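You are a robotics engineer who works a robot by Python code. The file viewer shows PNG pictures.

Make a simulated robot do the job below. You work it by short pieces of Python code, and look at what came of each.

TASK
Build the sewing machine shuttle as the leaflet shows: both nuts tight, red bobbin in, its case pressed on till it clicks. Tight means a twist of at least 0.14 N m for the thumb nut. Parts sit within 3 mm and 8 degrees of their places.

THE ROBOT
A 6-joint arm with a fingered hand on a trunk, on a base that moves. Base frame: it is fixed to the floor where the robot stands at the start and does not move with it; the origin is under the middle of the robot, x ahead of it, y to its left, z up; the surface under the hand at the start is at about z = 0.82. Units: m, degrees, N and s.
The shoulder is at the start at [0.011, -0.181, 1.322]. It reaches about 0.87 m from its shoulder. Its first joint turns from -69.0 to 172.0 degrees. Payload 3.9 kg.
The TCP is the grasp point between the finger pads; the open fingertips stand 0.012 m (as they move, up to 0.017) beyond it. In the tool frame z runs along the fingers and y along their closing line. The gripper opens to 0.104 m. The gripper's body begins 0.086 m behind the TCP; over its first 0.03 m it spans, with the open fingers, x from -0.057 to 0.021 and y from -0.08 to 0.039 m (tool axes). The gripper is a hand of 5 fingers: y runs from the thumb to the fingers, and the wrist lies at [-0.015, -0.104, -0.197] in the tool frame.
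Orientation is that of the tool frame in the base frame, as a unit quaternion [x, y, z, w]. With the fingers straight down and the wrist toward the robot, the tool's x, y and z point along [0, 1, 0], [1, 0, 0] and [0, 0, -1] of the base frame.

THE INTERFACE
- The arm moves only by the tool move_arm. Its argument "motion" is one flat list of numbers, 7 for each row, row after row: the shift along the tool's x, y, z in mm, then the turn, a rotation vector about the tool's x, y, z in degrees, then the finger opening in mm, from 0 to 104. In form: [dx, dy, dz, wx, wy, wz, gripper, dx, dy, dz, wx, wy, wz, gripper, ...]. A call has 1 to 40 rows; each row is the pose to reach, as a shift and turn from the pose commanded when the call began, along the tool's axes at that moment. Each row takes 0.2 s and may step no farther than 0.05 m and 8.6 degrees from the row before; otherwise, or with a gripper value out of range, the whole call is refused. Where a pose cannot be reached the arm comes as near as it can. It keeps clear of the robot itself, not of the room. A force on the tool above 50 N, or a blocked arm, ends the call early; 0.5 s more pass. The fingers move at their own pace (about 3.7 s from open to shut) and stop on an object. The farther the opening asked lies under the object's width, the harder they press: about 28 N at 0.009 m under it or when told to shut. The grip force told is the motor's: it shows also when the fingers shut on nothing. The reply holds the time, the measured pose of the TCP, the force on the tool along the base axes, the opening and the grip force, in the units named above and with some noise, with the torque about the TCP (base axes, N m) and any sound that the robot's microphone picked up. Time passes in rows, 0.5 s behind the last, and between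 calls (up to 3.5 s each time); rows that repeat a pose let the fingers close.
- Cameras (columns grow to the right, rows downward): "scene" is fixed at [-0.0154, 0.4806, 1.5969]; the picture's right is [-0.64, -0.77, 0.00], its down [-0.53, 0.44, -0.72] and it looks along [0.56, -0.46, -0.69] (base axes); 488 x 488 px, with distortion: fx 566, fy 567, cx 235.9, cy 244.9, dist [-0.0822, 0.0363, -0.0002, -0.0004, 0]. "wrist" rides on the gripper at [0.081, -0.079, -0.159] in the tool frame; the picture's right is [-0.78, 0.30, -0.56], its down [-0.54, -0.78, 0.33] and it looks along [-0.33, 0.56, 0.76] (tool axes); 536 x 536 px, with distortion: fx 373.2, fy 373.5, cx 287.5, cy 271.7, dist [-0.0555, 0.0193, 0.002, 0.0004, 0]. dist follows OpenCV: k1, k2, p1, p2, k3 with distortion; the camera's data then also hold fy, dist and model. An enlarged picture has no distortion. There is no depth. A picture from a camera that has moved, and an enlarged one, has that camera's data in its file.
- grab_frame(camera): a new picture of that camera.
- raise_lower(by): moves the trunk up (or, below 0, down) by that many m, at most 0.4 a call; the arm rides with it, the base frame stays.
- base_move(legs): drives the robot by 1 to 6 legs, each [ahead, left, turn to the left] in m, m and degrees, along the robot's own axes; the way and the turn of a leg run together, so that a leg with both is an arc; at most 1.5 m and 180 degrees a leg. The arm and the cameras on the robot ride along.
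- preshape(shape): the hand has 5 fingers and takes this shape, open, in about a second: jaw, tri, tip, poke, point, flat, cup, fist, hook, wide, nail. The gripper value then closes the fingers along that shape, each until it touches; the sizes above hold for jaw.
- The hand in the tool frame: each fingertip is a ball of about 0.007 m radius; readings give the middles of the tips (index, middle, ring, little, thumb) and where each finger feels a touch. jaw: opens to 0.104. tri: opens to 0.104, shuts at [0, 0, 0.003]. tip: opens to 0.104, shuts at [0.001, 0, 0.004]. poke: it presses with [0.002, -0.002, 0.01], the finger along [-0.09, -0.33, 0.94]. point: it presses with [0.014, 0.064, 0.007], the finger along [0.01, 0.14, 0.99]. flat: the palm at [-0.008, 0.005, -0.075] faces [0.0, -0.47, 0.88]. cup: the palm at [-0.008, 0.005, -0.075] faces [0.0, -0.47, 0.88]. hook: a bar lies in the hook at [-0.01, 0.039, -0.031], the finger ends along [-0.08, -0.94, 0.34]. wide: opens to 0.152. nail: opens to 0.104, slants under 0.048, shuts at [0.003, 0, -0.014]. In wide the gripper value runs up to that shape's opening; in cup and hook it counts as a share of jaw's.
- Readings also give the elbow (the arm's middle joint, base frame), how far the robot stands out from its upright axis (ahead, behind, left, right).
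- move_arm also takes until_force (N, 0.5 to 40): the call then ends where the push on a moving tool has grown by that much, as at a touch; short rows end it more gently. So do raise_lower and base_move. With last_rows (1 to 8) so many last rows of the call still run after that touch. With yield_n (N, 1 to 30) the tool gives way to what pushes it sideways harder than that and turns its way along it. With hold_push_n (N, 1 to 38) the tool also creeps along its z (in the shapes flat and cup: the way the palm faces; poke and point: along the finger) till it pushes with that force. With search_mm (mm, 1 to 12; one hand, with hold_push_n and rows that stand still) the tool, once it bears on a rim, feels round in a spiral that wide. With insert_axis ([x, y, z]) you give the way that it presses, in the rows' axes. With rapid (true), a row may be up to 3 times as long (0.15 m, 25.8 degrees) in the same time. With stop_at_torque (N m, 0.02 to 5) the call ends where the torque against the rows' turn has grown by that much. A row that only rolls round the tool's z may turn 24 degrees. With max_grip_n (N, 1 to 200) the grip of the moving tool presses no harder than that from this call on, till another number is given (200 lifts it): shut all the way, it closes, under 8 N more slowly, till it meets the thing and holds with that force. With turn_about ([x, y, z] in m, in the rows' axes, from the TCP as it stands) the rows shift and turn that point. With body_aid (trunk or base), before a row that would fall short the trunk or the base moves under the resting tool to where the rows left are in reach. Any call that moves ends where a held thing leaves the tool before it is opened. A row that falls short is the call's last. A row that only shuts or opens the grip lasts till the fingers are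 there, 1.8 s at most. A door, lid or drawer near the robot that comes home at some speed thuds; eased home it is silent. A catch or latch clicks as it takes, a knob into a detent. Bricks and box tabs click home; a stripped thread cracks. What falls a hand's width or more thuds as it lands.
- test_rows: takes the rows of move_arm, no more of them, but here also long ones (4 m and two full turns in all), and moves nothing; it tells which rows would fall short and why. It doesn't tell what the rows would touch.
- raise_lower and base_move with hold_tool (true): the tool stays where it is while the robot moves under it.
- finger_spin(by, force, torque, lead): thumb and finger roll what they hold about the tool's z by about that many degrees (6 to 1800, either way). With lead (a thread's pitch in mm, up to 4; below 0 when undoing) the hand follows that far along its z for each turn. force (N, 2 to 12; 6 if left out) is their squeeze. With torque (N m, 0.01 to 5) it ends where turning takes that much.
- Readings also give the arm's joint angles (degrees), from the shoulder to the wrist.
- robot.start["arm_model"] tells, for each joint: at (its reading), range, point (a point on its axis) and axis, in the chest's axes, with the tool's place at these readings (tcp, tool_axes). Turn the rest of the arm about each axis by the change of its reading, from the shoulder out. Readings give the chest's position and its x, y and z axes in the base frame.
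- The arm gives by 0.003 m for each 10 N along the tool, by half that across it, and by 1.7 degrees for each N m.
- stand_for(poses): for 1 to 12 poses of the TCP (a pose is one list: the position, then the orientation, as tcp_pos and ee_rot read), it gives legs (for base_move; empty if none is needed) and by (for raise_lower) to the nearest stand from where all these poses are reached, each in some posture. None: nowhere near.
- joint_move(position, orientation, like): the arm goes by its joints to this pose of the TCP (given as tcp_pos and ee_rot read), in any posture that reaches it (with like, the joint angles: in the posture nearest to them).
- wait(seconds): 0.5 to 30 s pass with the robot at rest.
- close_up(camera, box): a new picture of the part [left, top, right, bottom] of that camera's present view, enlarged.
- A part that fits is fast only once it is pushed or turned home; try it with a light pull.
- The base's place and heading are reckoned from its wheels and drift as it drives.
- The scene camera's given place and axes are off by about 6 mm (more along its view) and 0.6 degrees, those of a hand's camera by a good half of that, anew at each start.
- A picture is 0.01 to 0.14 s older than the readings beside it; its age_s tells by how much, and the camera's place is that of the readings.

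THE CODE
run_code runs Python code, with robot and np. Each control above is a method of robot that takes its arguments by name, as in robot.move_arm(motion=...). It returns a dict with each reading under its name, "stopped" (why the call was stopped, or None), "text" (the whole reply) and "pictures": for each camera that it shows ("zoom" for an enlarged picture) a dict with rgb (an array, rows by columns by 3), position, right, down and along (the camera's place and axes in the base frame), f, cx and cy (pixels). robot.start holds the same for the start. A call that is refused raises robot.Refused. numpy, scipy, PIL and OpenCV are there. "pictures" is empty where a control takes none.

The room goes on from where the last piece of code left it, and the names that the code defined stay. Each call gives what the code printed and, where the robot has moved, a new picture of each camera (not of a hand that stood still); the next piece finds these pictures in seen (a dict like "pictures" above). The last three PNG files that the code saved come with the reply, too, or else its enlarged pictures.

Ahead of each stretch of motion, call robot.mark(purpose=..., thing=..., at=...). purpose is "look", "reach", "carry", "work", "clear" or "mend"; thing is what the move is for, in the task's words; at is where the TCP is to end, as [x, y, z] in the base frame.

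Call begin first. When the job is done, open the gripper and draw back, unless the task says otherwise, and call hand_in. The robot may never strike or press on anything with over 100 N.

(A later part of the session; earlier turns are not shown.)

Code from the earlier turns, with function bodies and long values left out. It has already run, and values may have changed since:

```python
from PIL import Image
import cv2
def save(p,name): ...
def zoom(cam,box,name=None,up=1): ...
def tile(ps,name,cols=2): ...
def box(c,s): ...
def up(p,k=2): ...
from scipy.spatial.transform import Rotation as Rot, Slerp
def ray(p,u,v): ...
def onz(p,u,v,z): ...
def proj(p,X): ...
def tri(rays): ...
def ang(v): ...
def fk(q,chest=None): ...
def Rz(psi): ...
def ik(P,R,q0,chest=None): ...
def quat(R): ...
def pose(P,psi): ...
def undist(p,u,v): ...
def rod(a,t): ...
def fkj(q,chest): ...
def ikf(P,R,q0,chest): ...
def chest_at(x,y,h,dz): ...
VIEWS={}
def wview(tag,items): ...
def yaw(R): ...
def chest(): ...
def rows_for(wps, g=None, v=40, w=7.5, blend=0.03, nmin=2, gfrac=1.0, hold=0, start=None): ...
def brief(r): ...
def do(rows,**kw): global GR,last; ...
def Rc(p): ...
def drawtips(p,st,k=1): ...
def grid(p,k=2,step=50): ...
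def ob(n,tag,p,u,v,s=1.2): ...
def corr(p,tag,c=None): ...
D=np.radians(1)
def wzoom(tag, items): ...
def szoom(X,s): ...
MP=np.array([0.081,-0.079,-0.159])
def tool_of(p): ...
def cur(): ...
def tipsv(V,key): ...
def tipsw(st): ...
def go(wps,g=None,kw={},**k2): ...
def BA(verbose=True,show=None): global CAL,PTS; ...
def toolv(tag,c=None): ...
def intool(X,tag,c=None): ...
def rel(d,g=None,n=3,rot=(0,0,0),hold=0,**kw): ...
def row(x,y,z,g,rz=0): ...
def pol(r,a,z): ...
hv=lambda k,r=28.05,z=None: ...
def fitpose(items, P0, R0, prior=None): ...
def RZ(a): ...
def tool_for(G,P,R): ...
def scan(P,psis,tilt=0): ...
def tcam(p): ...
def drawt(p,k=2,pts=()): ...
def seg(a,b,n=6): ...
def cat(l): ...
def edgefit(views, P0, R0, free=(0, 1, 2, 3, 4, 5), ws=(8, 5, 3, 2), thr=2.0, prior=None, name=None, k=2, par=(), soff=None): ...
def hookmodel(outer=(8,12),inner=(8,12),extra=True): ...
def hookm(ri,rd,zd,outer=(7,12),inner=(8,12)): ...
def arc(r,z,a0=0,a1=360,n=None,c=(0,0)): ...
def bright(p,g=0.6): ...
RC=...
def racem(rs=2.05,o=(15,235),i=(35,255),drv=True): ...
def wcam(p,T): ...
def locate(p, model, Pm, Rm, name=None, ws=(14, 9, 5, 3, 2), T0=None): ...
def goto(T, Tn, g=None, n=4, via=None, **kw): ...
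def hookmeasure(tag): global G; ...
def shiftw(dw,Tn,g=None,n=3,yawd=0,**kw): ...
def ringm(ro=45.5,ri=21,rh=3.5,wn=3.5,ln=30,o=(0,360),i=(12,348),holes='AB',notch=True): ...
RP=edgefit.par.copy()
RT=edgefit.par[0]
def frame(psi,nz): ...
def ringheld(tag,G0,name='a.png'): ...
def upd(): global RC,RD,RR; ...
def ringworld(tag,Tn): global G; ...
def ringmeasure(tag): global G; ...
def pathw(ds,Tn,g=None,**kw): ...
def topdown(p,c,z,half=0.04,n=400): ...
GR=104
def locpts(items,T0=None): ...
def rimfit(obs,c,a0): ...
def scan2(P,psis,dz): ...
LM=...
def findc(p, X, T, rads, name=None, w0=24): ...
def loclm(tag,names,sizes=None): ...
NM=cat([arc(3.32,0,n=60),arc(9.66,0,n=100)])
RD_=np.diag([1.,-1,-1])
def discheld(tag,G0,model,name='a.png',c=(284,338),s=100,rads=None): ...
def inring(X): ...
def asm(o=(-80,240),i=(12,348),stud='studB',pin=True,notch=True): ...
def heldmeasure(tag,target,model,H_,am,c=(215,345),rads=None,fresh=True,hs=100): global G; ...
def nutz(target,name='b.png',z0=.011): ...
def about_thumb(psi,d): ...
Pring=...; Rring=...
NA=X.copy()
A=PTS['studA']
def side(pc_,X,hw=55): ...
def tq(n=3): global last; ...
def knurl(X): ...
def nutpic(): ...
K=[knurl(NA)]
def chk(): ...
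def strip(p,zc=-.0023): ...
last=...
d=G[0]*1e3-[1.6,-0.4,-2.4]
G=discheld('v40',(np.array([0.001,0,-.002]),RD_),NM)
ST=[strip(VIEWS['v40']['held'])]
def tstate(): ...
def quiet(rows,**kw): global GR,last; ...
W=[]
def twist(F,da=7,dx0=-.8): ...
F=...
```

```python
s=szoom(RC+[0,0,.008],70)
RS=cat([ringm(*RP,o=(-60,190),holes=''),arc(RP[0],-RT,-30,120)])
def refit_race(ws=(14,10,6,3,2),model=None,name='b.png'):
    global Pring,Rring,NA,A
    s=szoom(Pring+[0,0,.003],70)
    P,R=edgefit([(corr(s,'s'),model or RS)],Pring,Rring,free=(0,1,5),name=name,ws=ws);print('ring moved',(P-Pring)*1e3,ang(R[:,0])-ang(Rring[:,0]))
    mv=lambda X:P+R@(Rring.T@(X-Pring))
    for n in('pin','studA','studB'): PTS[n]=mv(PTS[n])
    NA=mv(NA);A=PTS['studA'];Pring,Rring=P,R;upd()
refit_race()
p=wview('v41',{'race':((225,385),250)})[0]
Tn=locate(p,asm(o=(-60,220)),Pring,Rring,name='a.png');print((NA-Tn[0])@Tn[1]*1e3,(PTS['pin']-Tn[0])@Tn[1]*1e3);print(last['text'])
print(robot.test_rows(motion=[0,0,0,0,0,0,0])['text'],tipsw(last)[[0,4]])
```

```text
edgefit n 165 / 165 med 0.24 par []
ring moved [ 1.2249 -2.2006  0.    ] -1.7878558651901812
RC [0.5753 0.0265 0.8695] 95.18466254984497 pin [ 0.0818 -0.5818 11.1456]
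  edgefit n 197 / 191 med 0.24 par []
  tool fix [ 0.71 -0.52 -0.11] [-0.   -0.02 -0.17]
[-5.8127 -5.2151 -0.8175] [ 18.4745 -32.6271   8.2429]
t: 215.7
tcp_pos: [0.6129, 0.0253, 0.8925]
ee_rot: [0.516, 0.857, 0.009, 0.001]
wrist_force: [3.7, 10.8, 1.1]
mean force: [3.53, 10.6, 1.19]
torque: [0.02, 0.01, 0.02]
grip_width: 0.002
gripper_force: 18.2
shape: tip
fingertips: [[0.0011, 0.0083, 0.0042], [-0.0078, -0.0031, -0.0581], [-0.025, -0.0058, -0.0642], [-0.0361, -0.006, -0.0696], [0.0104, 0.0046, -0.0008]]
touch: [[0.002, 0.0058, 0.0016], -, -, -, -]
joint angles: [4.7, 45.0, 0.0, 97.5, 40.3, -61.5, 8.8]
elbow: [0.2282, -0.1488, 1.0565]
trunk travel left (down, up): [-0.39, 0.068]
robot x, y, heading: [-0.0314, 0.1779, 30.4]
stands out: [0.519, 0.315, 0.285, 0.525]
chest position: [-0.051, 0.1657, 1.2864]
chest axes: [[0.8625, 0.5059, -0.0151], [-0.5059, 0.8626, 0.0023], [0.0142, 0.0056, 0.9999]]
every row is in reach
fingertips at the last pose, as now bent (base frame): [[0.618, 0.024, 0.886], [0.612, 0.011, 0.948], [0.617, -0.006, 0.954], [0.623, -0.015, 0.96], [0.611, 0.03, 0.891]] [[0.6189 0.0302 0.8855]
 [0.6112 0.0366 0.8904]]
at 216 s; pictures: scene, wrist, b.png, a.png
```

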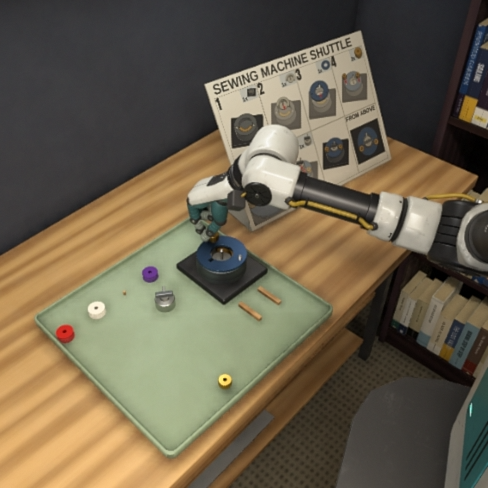

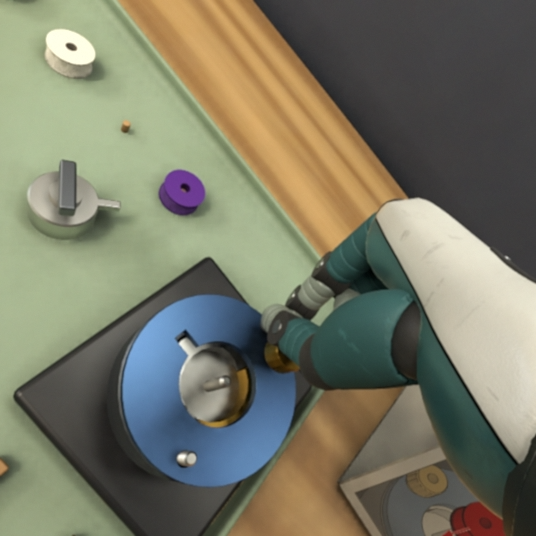

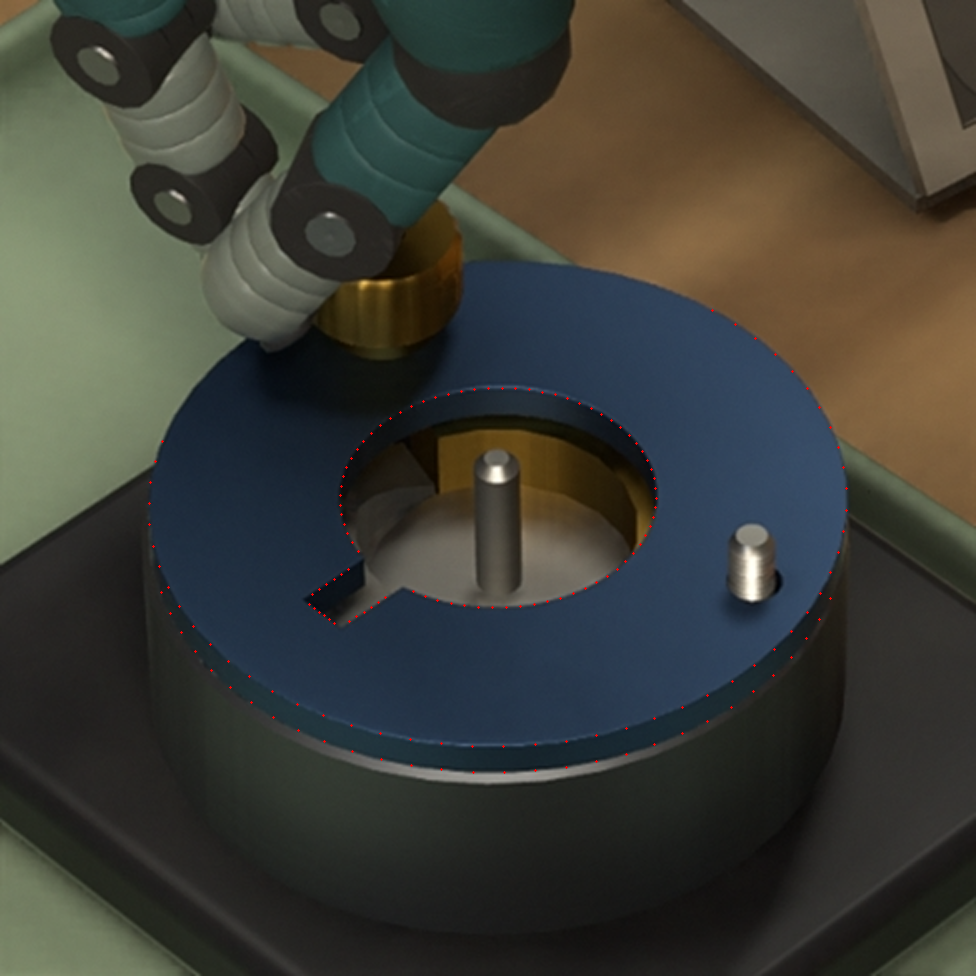

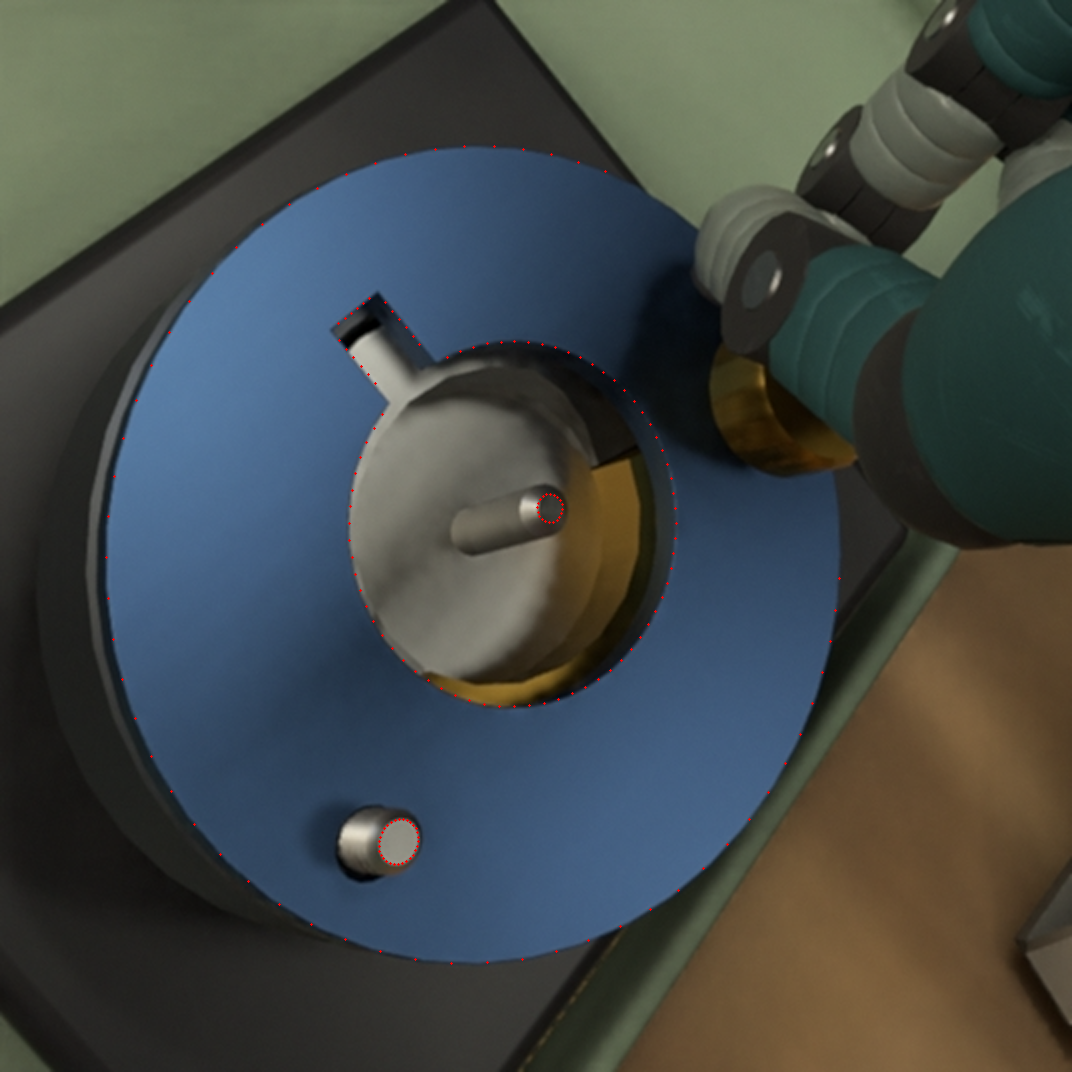

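```python
def leaned(psi,t): return Rz(psi)@Rot.from_euler('y',-t,degrees=True).as_matrix()
print(leaned(90,50))
GP=np.array([0.0003,-0.0005,0.0033])
NB=np.r_[PTS['studB'][:2],NA[2]]
for nm,X in(('A',NA),('B',NB)):
  for t in(45,55):
    out=[]
    q=last['joint angles']
    for psi in(30,45,60,75,90,105,120):
        R=leaned(psi,t);P=X-[0,0,.0058]-R@GP
        for k in range(2): q,m=ikf(P,R,q,chest())
        print(nm,t,psi,round(m),q.round(0),'elbow',fkj(q,chest())[3][2].round(2),'cam',(P+R@MP).round(3))
```

```text
[[-0.6428  0.      0.766 ]
 [ 0.      1.     -0.    ]
 [-0.766   0.     -0.6428]]
A 45 30 41 [  6.  18.   0.  95. -23. -61.  -6.] elbow [ 0.17 -0.03  0.98] cam [0.457 0.127 0.942]
A 45 45 43 [ -1.  26.   0. 101.  -9. -53. -16.] elbow [ 0.16 -0.08  0.99] cam [0.434 0.083 0.942]
A 45 60 40 [ -7.  35.   0. 104.   9. -43. -27.] elbow [ 0.16 -0.14  1.01] cam [0.423 0.035 0.942]
A 45 75 40 [-12.  46.   0. 104.  31. -33. -42.] elbow [ 0.18 -0.19  1.06] cam [ 0.425 -0.014  0.942]
A 45 90 42 [-13.  57.   0. 102.  66. -28. -72.] elbow [ 0.2  -0.22  1.1 ] cam [ 0.439 -0.061  0.942]
A 45 105 50 [  -8.   62.    0.   94.  101.  -38. -109.] elbow [ 0.23 -0.22  1.13] cam [ 0.465 -0.103  0.942]
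A 45 120 43 [   3.   58.    0.   81.  109.  -60. -129.] elbow [ 0.25 -0.19  1.11] cam [ 0.501 -0.137  0.942]
A 55 30 37 [  5.  14.   0.  90. -38. -56.  -4.] elbow [ 0.16 -0.01  0.97] cam [0.453 0.133 0.911]
A 55 45 44 [ -2.  21.   0.  97. -25. -46. -14.] elbow [ 0.14 -0.06  0.98] cam [0.429 0.088 0.911]
A 55 60 43 [ -9.  30.   0. 101.  -8. -36. -24.] elbow [ 0.14 -0.12  1.  ] cam [0.416 0.039 0.911]
A 55 75 41 [-14.  41.   0. 103.  15. -25. -40.] elbow [ 0.15 -0.17  1.04] cam [ 0.417 -0.012  0.911]
A 55 90 41 [-17.  53.   0. 103.  56. -17. -73.] elbow [ 0.18 -0.22  1.09] cam [ 0.432 -0.061  0.911]
A 55 105 45 [ -13.   64.    0.   94.  115.  -27. -127.] elbow [ 0.22 -0.23  1.14] cam [ 0.458 -0.105  0.911]
A 55 120 27 [  -2.   60.    0.   80.  122.  -52. -145.] elbow [ 0.24 -0.21  1.12] cam [ 0.495 -0.14   0.911]
B 45 30 36 [ -6.  17.   0. 108. -27. -64.  -4.] elbow [ 0.11 -0.06  0.97] cam [0.388 0.12  0.942]
B 45 45 31 [-13.  26.   0. 113. -14. -55. -10.] elbow [ 0.11 -0.12  0.99] cam [0.365 0.077 0.942]
B 45 60 29 [-21.  39.   0. 115.  -1. -42. -13.] elbow [ 0.12 -0.18  1.04] cam [0.354 0.029 0.942]
B 45 75 31 [-29.  53.   0. 113.   9. -25. -15.] elbow [ 0.14 -0.24  1.1 ] cam [ 0.356 -0.02   0.942]
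B 45 90 30 [-36.  67.   0. 111.  27.  -8. -28.] elbow [ 0.18 -0.26  1.16] cam [ 0.37  -0.068  0.942]
B 45 105 13 [-53.  93.   0. 107.  60.  17. -51.] elbow [ 0.27 -0.24  1.27] cam [ 0.396 -0.109  0.942]
B 45 120 2 [-64. 104.   0.  94.  42.  38. -36.] elbow [ 0.31 -0.21  1.29] cam [ 0.432 -0.143  0.942]
B 55 30 35 [ -6.  12.   0. 103. -41. -59.  -3.] elbow [ 0.1  -0.03  0.96] cam [0.384 0.127 0.911]
B 55 45 35 [-14.  20.   0. 109. -29. -48. -10.] elbow [ 0.09 -0.09  0.98] cam [0.36  0.082 0.911]
B 55 60 33 [-22.  31.   0. 111. -18. -36. -12.] elbow [ 0.09 -0.16  1.01] cam [0.348 0.033 0.911]
B 55 75 34 [-29.  45.   0. 110. -11. -20. -10.] elbow [ 0.11 -0.22  1.07] cam [ 0.349 -0.019  0.911]
B 55 90 32 [-34.  56.   0. 104.  -9.  -1.  -8.] elbow [ 0.14 -0.25  1.12] cam [ 0.363 -0.068  0.911]
B 55 105 33 [-33.  61.   0.  92. -23.  23.   3.] elbow [ 0.16 -0.25  1.14] cam [ 0.389 -0.111  0.911]
B 55 120 44 [-22.  59.   0.  78. -38.  47.   7.] elbow [ 0.18 -0.23  1.12] cam [ 0.426 -0.147  0.911]
at 216 s; pictures: none, as the robot has not moved
```

```python
s=szoom(RC+[0,0,.02],130)
Image.fromarray(up(s,2)).save('a.png')
w=robot.grab_frame(camera='wrist')['pictures']['wrist'];Image.fromarray(w['rgb']).resize((1072,1072)).save('b.png')
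w=robot.grab_frame(camera='scene')['pictures']['scene'];Image.fromarray(w['rgb']).resize((976,976)).save('c.png')
```

```text
at 216 s; pictures: a.png, b.png, c.png
```

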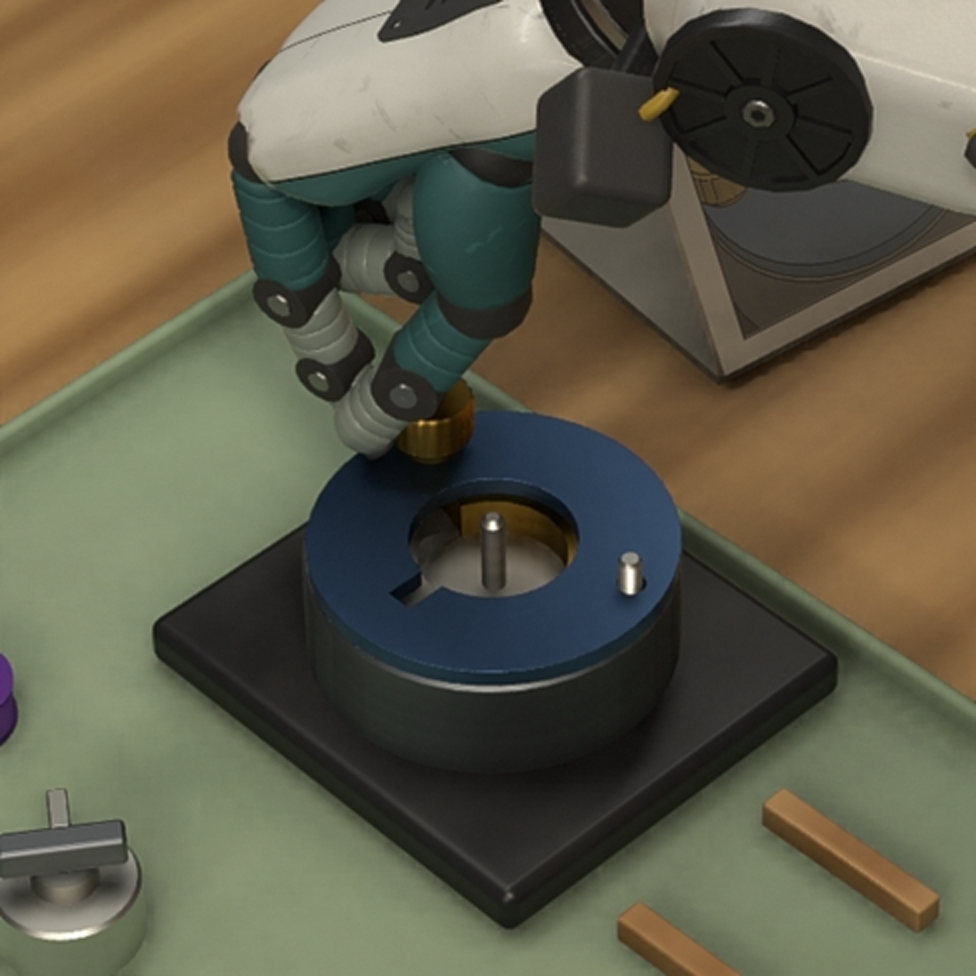

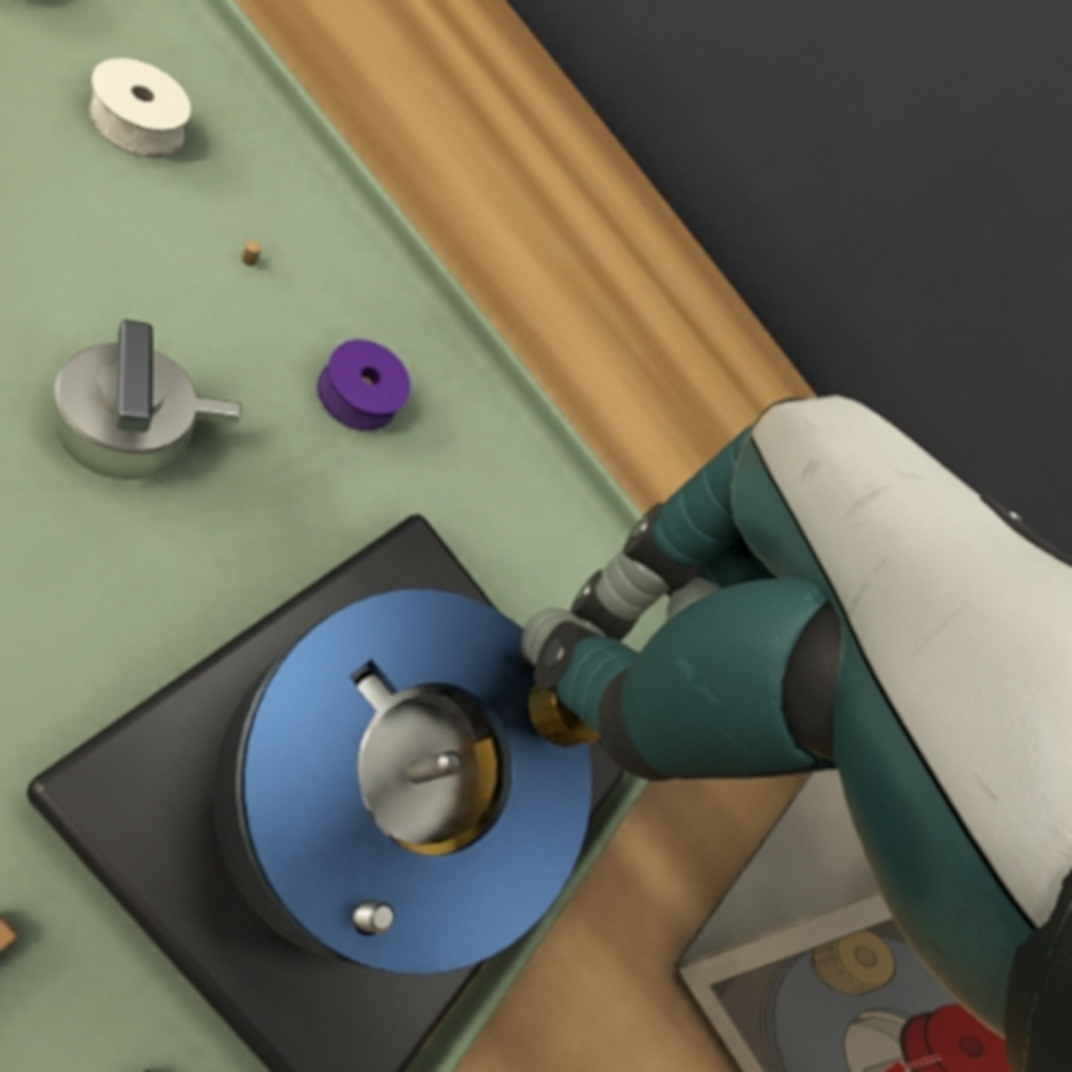

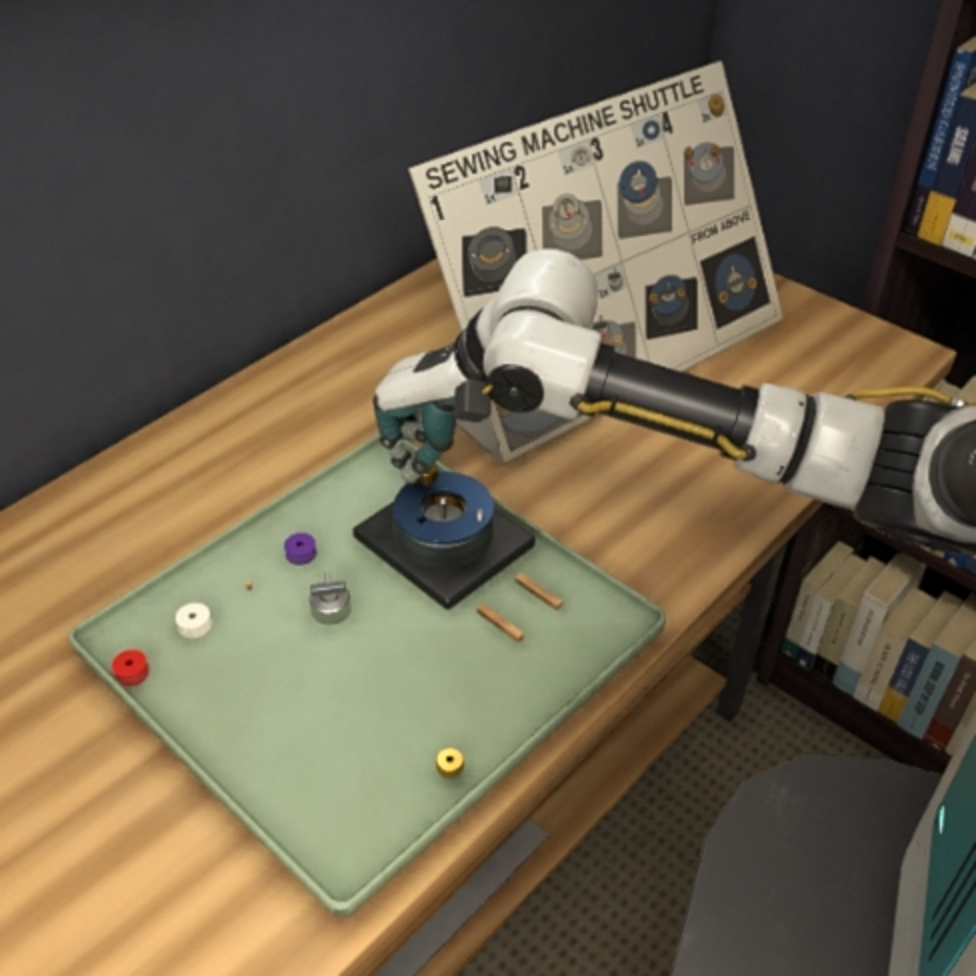

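```python
P,R=cur()
robot.mark(purpose='mend',thing='thumb nut',at=[float(x) for x in P+R@np.array([.006,0,-.024])])
do([row(11,6,-1,30),row(14,7,-6,30),row(14,7,-15,30),row(10,5,-24,30)],max_grip_n=13)
print(cur());refit_race();print(NA)
```

```text
t 217.3 stop: None tcp [0.6113, 0.029, 0.9128] yaw 27.7 z [ 0.009  0.004 -1.   ] F [-1.0, -0.2, -0.7] T [0.02, -0.01, 0.01] grip 0.0305 0.1
   fingertips: [[-0.0001, 0.0218, 0.0044], [-0.0095, -0.0038, -0.0465], [-0.0248, -0.0071, -0.0544], [-0.037, -0.0072, -0.0616], [-0.0001, -0.0231, 0.0036]] | joint angles: [6.2, 45.7, 0.0, 100.2, 39.8, -65.5, 10.7] | joints allow a turn about the tool's z of: [130.0, -100.0] | chest position: [-0.0528, 0.163, 1.2852]
(array([0.6122, 0.0299, 0.9125]), array([[-0.4669,  0.8842,  0.0084],
       [ 0.8843,  0.467 ,  0.0013],
       [-0.0028,  0.008 , -1.    ]]))
  edgefit n 165 / 165 med 0.25 par []
ring moved [0.1188 0.1002 0.    ] 0.07810739187338811
RC [0.5754 0.0266 0.8695] 95.26276994171836 pin [ 0.0826 -0.5817 11.1456]
[0.611  0.0173 0.8901]
at 217 s; pictures: scene, wrist, b.png
```

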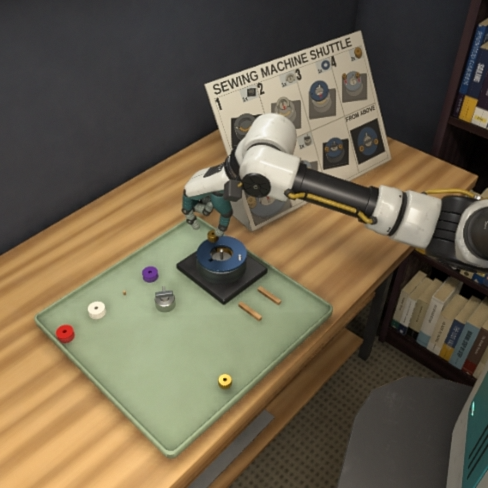

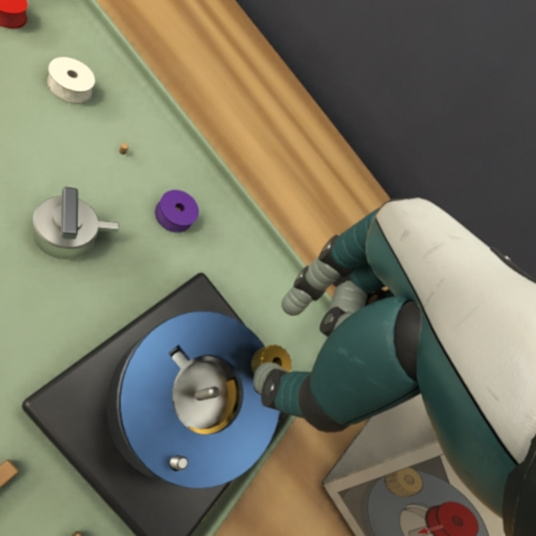

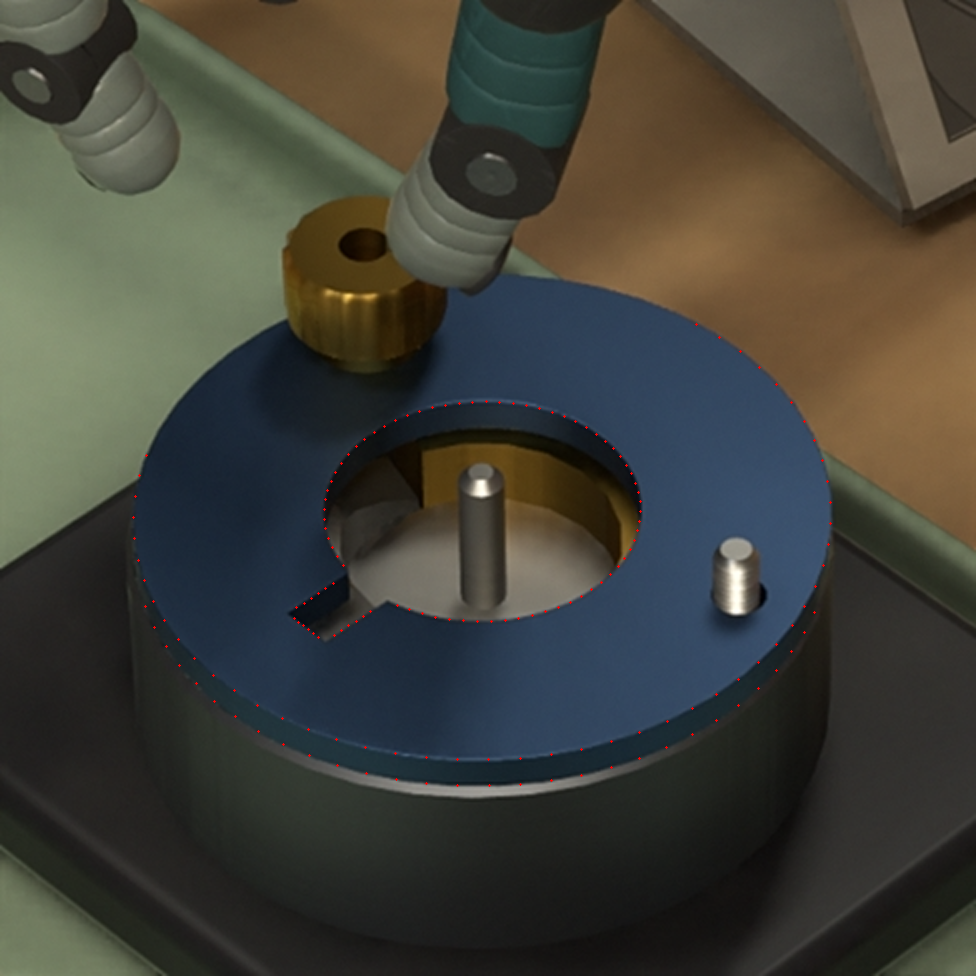

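```python
for k in ['v16','v18','v20','v28','v33','v34','v35','v37','v39','v40','v7']:
    s=VIEWS[k]['state'];print(k,s['shape'],s['grip_width'],s['gripper_force'],(np.array(s['fingertips'])*1e3).round(1).tolist(),s.get('touch'))
print(F, K, W if np.size(W)<50 else None)
```

```text
v16 tri 0.1022 0.1 [[8.9, 58.9, 2.5], [-8.4, 58.0, 3.3], [-24.9, -7.0, -56.1], [-35.7, -8.5, -61.9], [-0.2, -58.9, 2.9]] None
v18 tri 0.0844 12.0 [[8.5, 48.7, 3.7], [-9.1, 49.0, 4.9], [-25.4, -6.5, -62.8], [-35.6, -6.8, -68.4], [-0.4, -52.1, 2.9]] [[0.0076, 0.0445, 0.0035], [-0.0087, 0.0438, 0.0043], None, None, [-0.0006, -0.0464, 0.0019]]
v20 tri 0.0838 12.5 [[9.0, 48.7, 4.0], [-9.1, 49.0, 4.9], [-25.1, -5.0, -66.0], [-36.9, -4.7, -69.9], [-0.2, -51.4, 3.2]] [[0.0063, 0.0454, 0.004], [-0.0092, 0.0434, 0.0031], None, None, [-0.0001, -0.0468, 0.0021]]
v28 tip 0.0153 6.6 [[-0.3, 16.2, 4.3], [-8.1, -4.1, -54.8], [-25.6, -7.2, -62.9], [-35.8, -7.0, -68.0], [-1.0, -14.9, 3.4]] [[-0.0001, 0.0121, 0.0039], None, None, None, [-0.0013, -0.009, 0.0026]]
v33 tip 0.0174 6.3 [[-0.3, 16.2, 4.3], [-7.7, -2.3, -58.4], [-24.9, -4.0, -65.9], [-37.0, -4.9, -71.0], [-0.5, -15.1, 3.4]] [[0.0003, 0.0109, 0.0043], None, None, None, [0.0, -0.0096, 0.0034]]
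v34 tip 0.0311 0.0 [[0.9, 21.7, 3.7], [-9.0, -4.3, -47.7], [-25.3, -8.1, -54.6], [-36.6, -8.3, -61.8], [-1.0, -23.4, 3.4]] [None, None, None, None, [0.0055, -0.0256, 0.0048]]
v35 tip 0.0326 0.1 [[0.9, 21.7, 3.7], [-9.0, -4.3, -47.7], [-25.3, -8.1, -54.6], [-36.6, -8.3, -61.8], [1.0, -22.2, 2.7]] None
v37 tip 0.0275 0.2 [[0.0, 21.0, 4.1], [-8.7, -2.4, -49.1], [-25.5, -5.9, -58.4], [-36.9, -8.2, -63.8], [-0.1, -21.3, 3.0]] None
v39 tip 0.025 0.1 [[0.4, 19.0, 4.1], [-7.8, -3.1, -58.7], [-24.4, -5.2, -64.6], [-36.7, -6.2, -70.9], [-0.2, -17.2, 1.5]] [None, None, None, None, [0.0036, -0.0201, 0.0114]]
v40 tip 0.0277 0.2 [[0.9, 20.3, 4.5], [-8.0, -3.9, -51.4], [-24.9, -6.5, -60.0], [-37.2, -8.6, -66.4], [-0.1, -22.6, 2.7]] None
v7 tip 0.0025 25.0 [[2.1, 5.8, 4.0], [-8.0, -2.0, -58.6], [-25.3, -5.1, -65.3], [-36.8, -5.6, -69.9], [0.4, -8.1, 2.1]] [[0.0025, 0.0037, 0.0044], None, None, None, [0.0012, -0.0023, 0.0035]]
[11.6059  5.1393 -1.26  ] [array([[[125, 124, 112],
        [125, 125, 112],
        [126, 125, 113],
        ...,
        [141, 143, 131],
        [141, 143, 131],
        [141, 144, 131]],

       [[125, 125, 112],
        [126, 126, 113],
        [126, 126, 113],
        ...,
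        [140, 143, 130],
        [140, 143, 130],
        [141, 143, 131]],

       [[125, 125, 112],
        [124, 125, 112],
        [124, 124, 111],
        ...,
        [139, 142, 130],
        [140, 142, 130],
        [140, 143, 130]],

       ...,

       [[133, 135, 123],
        [133, 135, 123],
        [133, 134, 122],
        ...,
        [114, 115, 103],
        [115, 116, 104],
        [116, 117, 105]],

       [[132, 134, 122],
        [131, 133, 121],
        [131, 133, 121],
        ...,
        [113, 113, 102],
        [113, 113, 102],
        [113, 114, 103]],

       [[130, 132, 120],
        [130, 132, 120],
        [130, 132, 120],
        ...,
        [113, 112, 101],
        [113, 112, 101],
        [113, 112, 101]]], shape=(60, 680, 3), dtype=uint8), array([[[118, 118, 104],
        [118, 118, 104],
        [117, 118, 104],
        ...,
        [143, 147, 133],
        [143, 146, 133],
        [143, 146, 133]],

       [[116, 117, 102],
        [116, 117, 102],
        [116, 117, 102],
        ...,
        [144, 147, 135],
        [144, 147, 134],
        [143, 147, 134]],

       [[115, 116, 101],
        [115, 117, 102],
        [116, 117, 102],
        ...,
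        [145, 148, 136],
        [145, 148, 136],
        [144, 148, 135]],

       ...,

       [[132, 133, 121],
        [132, 133, 121],
        [131, 132, 121],
        ...,
        [130, 130, 120],
        [129, 130, 120],
        [129, 130, 120]],

       [[130, 132, 121],
        [130, 131, 121],
        [130, 131, 121],
        ...,
        [129, 130, 120],
        [130, 130, 120],
        [130, 130, 120]],

       [[130, 131, 121],
        [130, 131, 120],
        [130, 131, 120],
        ...,
        [128, 130, 119],
        [128, 130, 119],
        [128, 130, 119]]], shape=(60, 680, 3), dtype=uint8)] [{'position': array([0.4972, 0.0417, 1.0464]), 'right': array([ 0.6833, -0.472 ,  0.5571]), 'down': array([-0.3351, -0.8806, -0.335 ]), 'along': array([ 0.6487,  0.0422, -0.7598]), 'f': 1989.5, 'cx': 286.9, 'cy': -86.7, 'age_s': 0.027, 'rgb': array([[[44, 65, 88],
        [45, 66, 89],
        [45, 66, 89],
        ...,
        [26, 27, 23],
        [27, 27, 22],
        [28, 27, 22]],

       [[44, 65, 88],
        [46, 66, 90],
        [46, 67, 90],
        ...,
        [27, 27, 23],
        [27, 27, 23],
        [27, 27, 22]],

       [[47, 67, 90],
        [47, 67, 90],
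        [47, 68, 91],
        ...,
        [28, 28, 23],
        [26, 26, 21],
        [27, 27, 21]],

       ...,

       [[32, 26,  7],
        [33, 27,  7],
        [34, 27,  8],
        ...,
        [27, 46, 40],
        [29, 47, 42],
        [30, 47, 42]],

       [[33, 27,  7],
        [33, 27,  8],
        [33, 26,  8],
        ...,
        [29, 47, 41],
        [29, 47, 41],
        [29, 46, 41]],

       [[32, 27,  6],
        [33, 28,  7],
        [34, 27,  7],
        ...,
        [30, 46, 41],
        [29, 47, 41],
        [29, 47, 43]]], shape=(536, 536, 3), dtype=uint8)}, {'position': array([0.5022, 0.0573, 1.048 ]), 'right': array([ 0.6205, -0.554 ,  0.555 ]), 'down': array([-0.4312, -0.8322, -0.3485]), 'along': array([ 0.655 , -0.0231, -0.7552]), 'f': 1989.5, 'cx': 286.9, 'cy': -86.7, 'age_s': 0.027, 'rgb': array([[[ 40,  40,  36],
        [ 43,  42,  39],
        [ 43,  42,  39],
        ...,
        [ 44,  47,  38],
        [ 19,  20,  14],
        [ 13,  14,   9]],

       [[ 42,  41,  39],
        [ 43,  43,  40],
        [ 44,  43,  41],
        ...,
        [ 61,  64,  55],
        [ 39,  41,  34],
        [ 19,  20,  14]],

       [[ 43,  42,  41],
        [ 44,  43,  42],
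        [ 42,  41,  39],
        ...,
        [ 73,  76,  66],
        [ 59,  62,  53],
        [ 41,  42,  35]],

       ...,

       [[102,  76,  31],
        [102,  76,  32],
        [102,  75,  31],
        ...,
        [ 25,  36,  29],
        [ 25,  36,  29],
        [ 23,  35,  29]],

       [[102,  76,  31],
        [102,  75,  31],
        [102,  76,  32],
        ...,
        [ 23,  34,  27],
        [ 24,  35,  29],
        [ 24,  35,  29]],

       [[103,  76,  33],
        [101,  75,  31],
        [102,  76,  32],
        ...,
        [ 24,  33,  27],
        [ 26,  36,  30],
        [ 25,  35,  30]]], shape=(536, 536, 3), dtype=uint8)}]
at 217 s; pictures: none, as the robot has not moved
```

```python
def lpose(N,psi,t,dz=0):
    R=leaned(psi,t);return N-[0,0,.0058-dz]-R@GP,R
for t in (50,60):
  for N,nm in ((NA,'A'),(NB,'B')):
    out=[]
    for psi in range(-20,100,15):
        P,R=lpose(N,psi,t);rows,mm=rows_for([(P,R)]);out.append((psi,round(mm)))
    print(t,nm,out)
P,R=lpose(NA,60,55);print(P,R, 'cam',P+R@[.081,-.079,-.159],'wrist',P+R@[-.015,-.104,-.197])
print(NB,PTS['studB'])
```

```text
50 A [(-20, 27), (-5, 32), (10, 34), (25, 37), (40, 42), (55, 40), (70, 39), (85, 39)]
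50 B [(-20, 20), (-5, 29), (10, 31), (25, 35), (40, 33), (55, 31), (70, 30), (85, 32)]
60 A [(-20, 18), (-5, 30), (10, 31), (25, 34), (40, 40), (55, 40), (70, 39), (85, 39)]
60 B [(-20, 20), (-5, 27), (10, 28), (25, 31), (40, 35), (55, 32), (70, 32), (85, -99)]
[0.609  0.019  0.8864] [[-0.4967  0.5     0.7094]
 [ 0.2868  0.866  -0.4096]
 [-0.8192  0.     -0.5736]] cam [0.4165 0.0389 0.9113] wrist [0.4247 0.0053 1.0117]
[0.5421 0.0109 0.8901] [0.5422 0.011  0.8824]
at 217 s; pictures: none, as the robot has not moved
```

```python
Tg=lpose(NA,45,55)
robot.mark(purpose='reach',thing='thumb nut',at=[float(x) for x in Tg[0]])
go([lpose(NA,45,55,.016)],g=30)
Tn=cur();print((NA-Tn[0])@Tn[1]*1e3)
ps=wzoom('v42',{'race':(Pring,260),'nut':(NA,100)});tile(ps,'a.png')
```

```text
rows 10 margin 40.4
t 219.6 stop: None tcp [0.6074, 0.021, 0.9047] yaw 45.0 z [ 0.579 -0.579 -0.574] F [0.3, 0.5, 0.0] T [0.01, -0.01, 0.01] grip 0.0305 0.2
   fingertips: [[-0.0001, 0.0218, 0.0044], [-0.0095, -0.0038, -0.0465], [-0.0248, -0.0071, -0.0544], [-0.037, -0.0072, -0.0616], [-0.0001, -0.0231, 0.0036]] | joint angles: [-1.8, 21.6, 0.0, 100.7, -22.4, -49.6, -16.2] | joints allow a turn about the tool's z of: [170.0, -160.0] | chest position: [-0.052, 0.163, 1.2879]
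   cam-tcp [0.6078 0.0201 0.903 ] err mm [-1.7  0.6  0.6] yaw 45.15 z [ 0.5791 -0.5774 -0.5755]
[ 8.1379  0.2685 10.8524]
cam in tool [ 0.081 -0.079 -0.159]
at 220 s; pictures: scene, wrist, a.png
```

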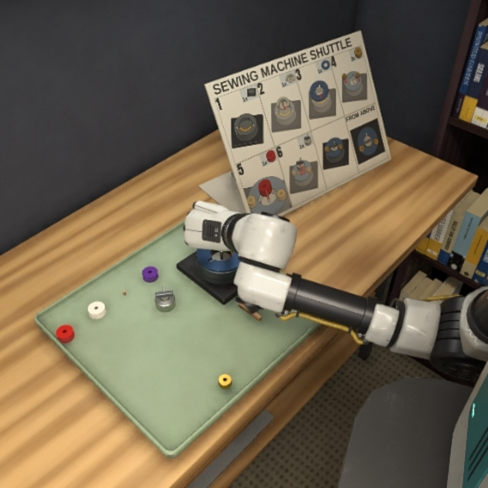

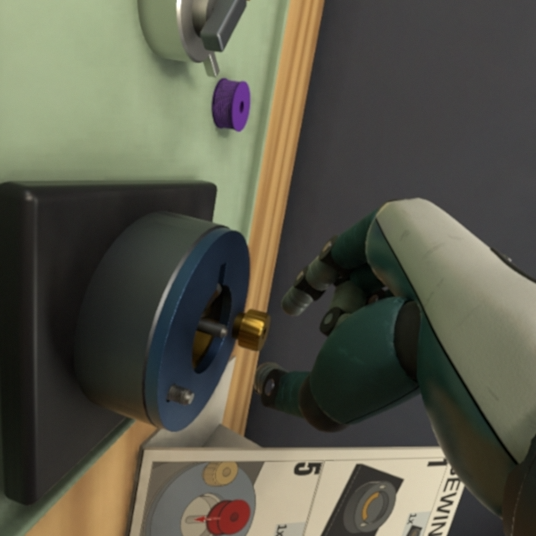

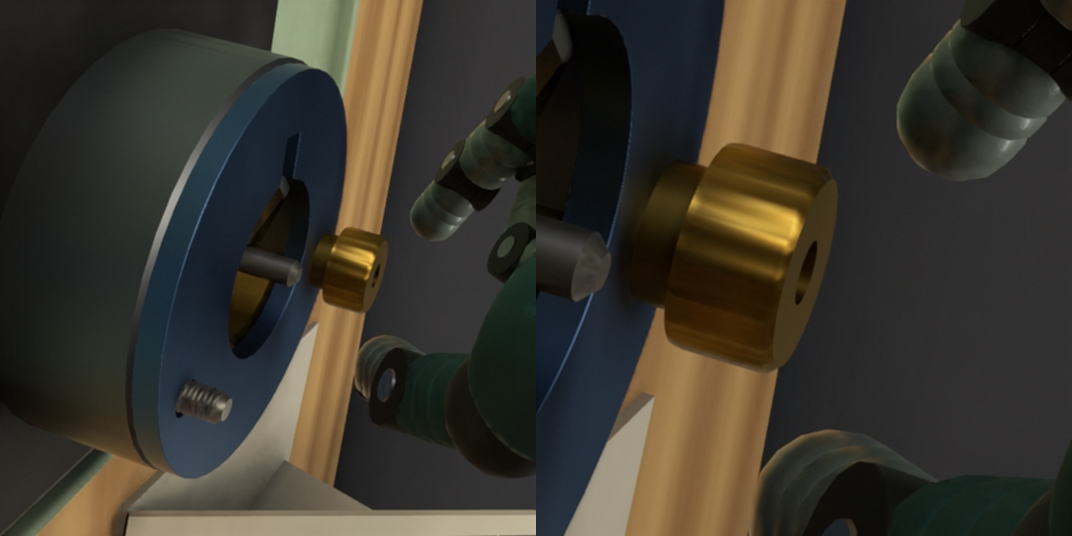

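```python
def sidem(N,o=(-60,240),extra=[]):
    c=inring(N)
    return cat([ringm(*RP,o=o,holes=''),arc(9.66,c[2],n=60,c=c[:2]),arc(3.32,c[2],n=30,c=c[:2])]+extra)
cb=inring(PTS['studB'])
Tn=locate(VIEWS['v42']['race'],sidem(NA,extra=[arc(2.01,cb[2],n=20,c=cb[:2])]),Pring,Rring,name='a.png')
print((Tn[0]+Tn[1]@GP-NA)*1e3)
q=wcam(VIEWS['v42']['nut'],Tn)
P,R=edgefit([(q,NM)],NA,np.eye(3),free=(1,2),name='b.png');print((P-NA)*1e3)
```

```text
edgefit n 257 / 255 med 0.25 par []
  tool fix [-0.41  0.56 -0.16] [-0.18  0.06 -0.15]
[-2.1301  1.195  10.6037]
  edgefit n 158 / 160 med 0.25 par []
[0.     0.1327 0.1125]
at 220 s; pictures: a.png, b.png
```

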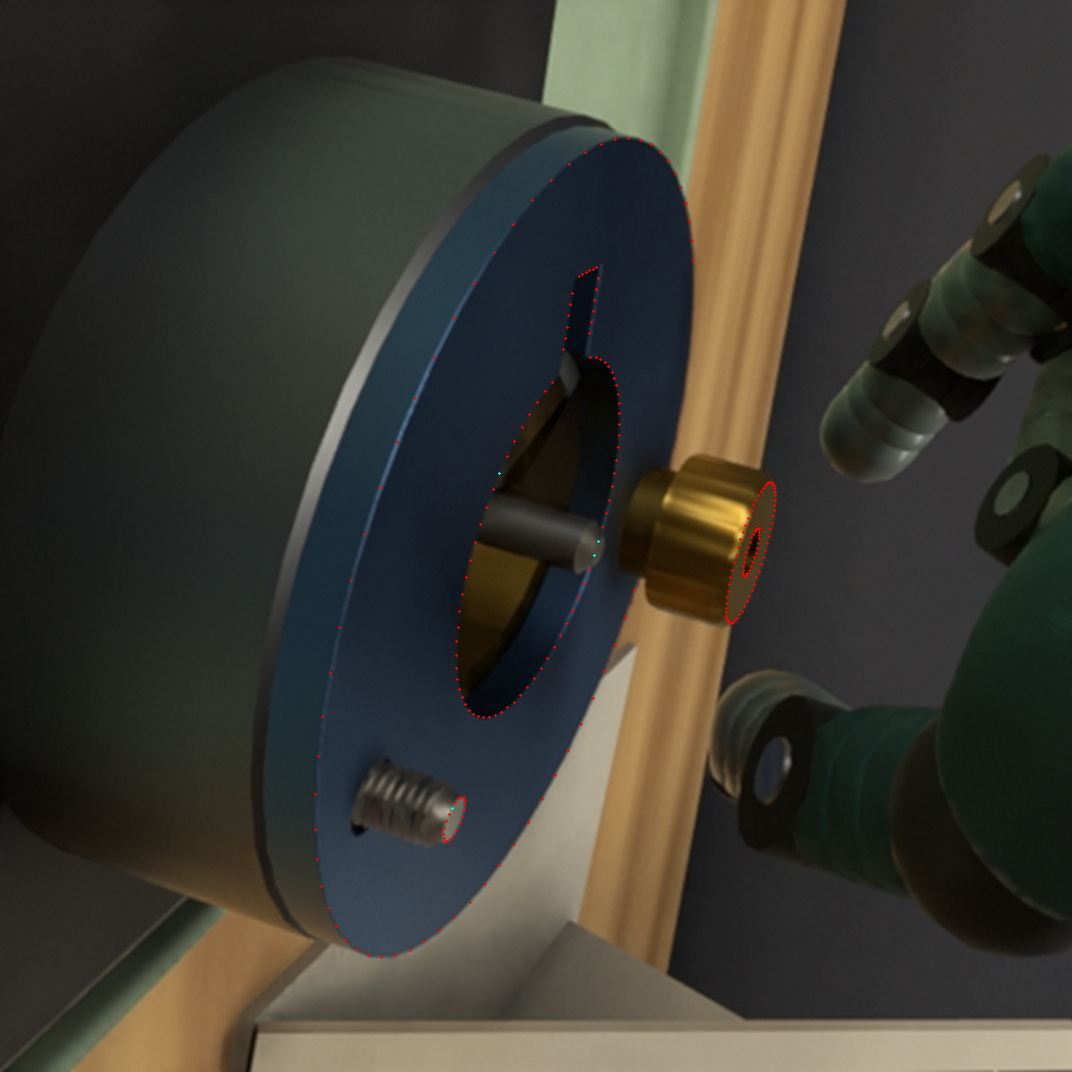

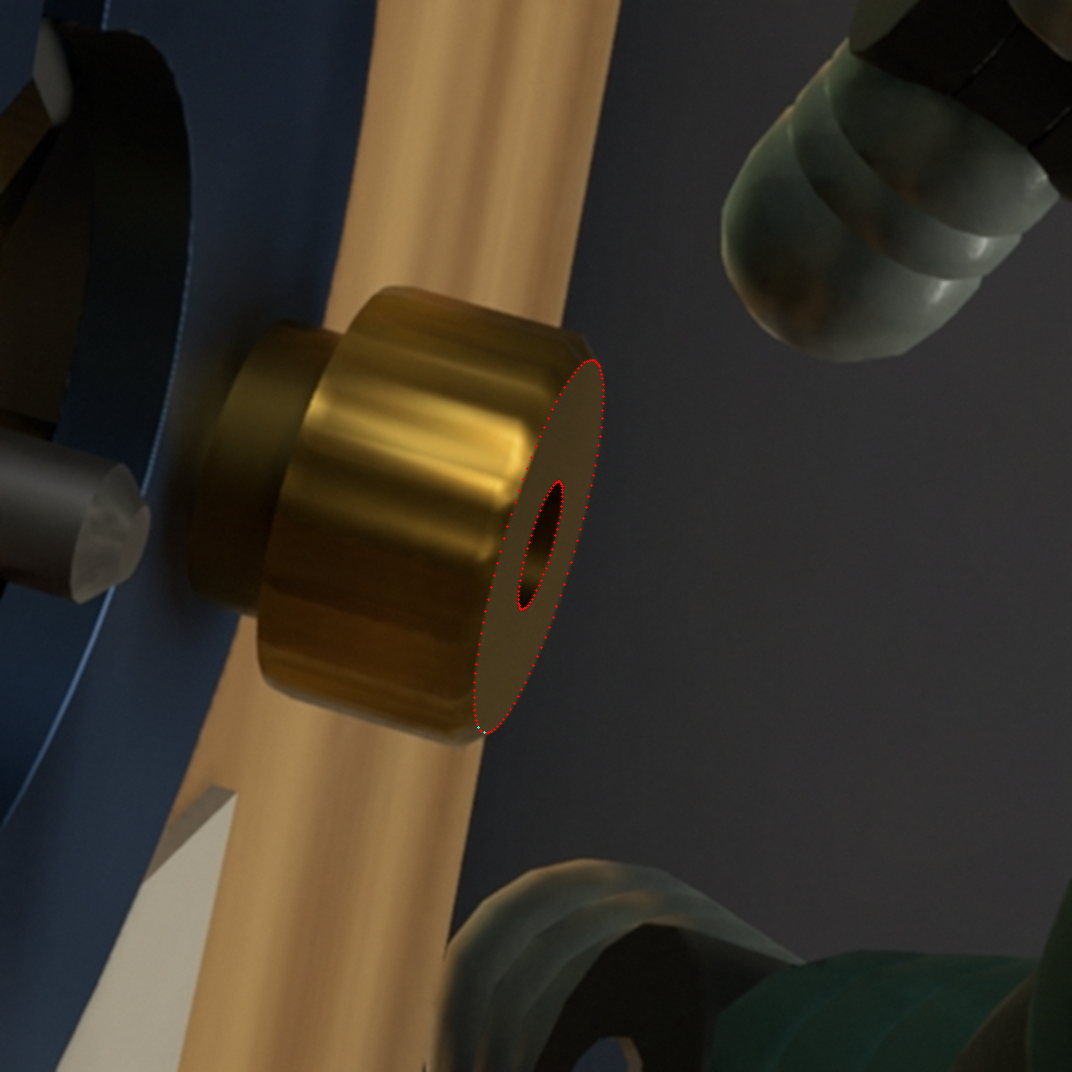

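```python
GP=np.array([.0003,-.0003,.0036])
goto(lpose(NA,45,55),Tn,g=26,n=4)
def sideloc(tag,N,extra=[]):
    wzoom(tag,{'race':(Pring,260),'nut':(N-[0,0,.005],120)})
    Tn=locate(VIEWS[tag]['race'],sidem(N,extra=extra),Pring,Rring,name='a.png')
    print('pinch mid vs nut top',(Tn[0]+Tn[1]@GP-N)*1e3);return Tn
Tn=sideloc('v43',NA,[arc(2.01,cb[2],n=20,c=cb[:2])])
```

```text
shift [12.08  0.52 11.04] turn [-0.15 -0.06  0.2 ]
t 220.9 stop: None tcp [0.6104, 0.0206, 0.8875] yaw 45.0 z [ 0.579 -0.578 -0.575] F [0.3, -0.2, -0.4] T [0.01, 0.02, 0.01] grip 0.0256 0.1
   fingertips: [[0.0008, 0.02, 0.0047], [-0.0095, -0.0038, -0.0465], [-0.0248, -0.0071, -0.0544], [-0.0367, -0.0083, -0.0617], [0.0, -0.0213, 0.0035]] | joint angles: [-1.6, 20.7, 0.0, 97.2, -24.2, -46.5, -14.6] | joints allow a turn about the tool's z of: [160.0, -170.0] | chest position: [-0.0517, 0.1631, 1.2879]
   cam-tcp [0.6109 0.0229 0.8856] yaw 45.08 z [ 0.5783 -0.5777 -0.5761]
cam in tool [ 0.081 -0.079 -0.159]
  edgefit n 251 / 255 med 0.27 par []
  tool fix [-1.15 -2.07 -0.33] [-0.11  0.1   0.01]
pinch mid vs nut top [ 0.5534  1.3348 -7.1466]
at 221 s; pictures: scene, wrist, a.png
```

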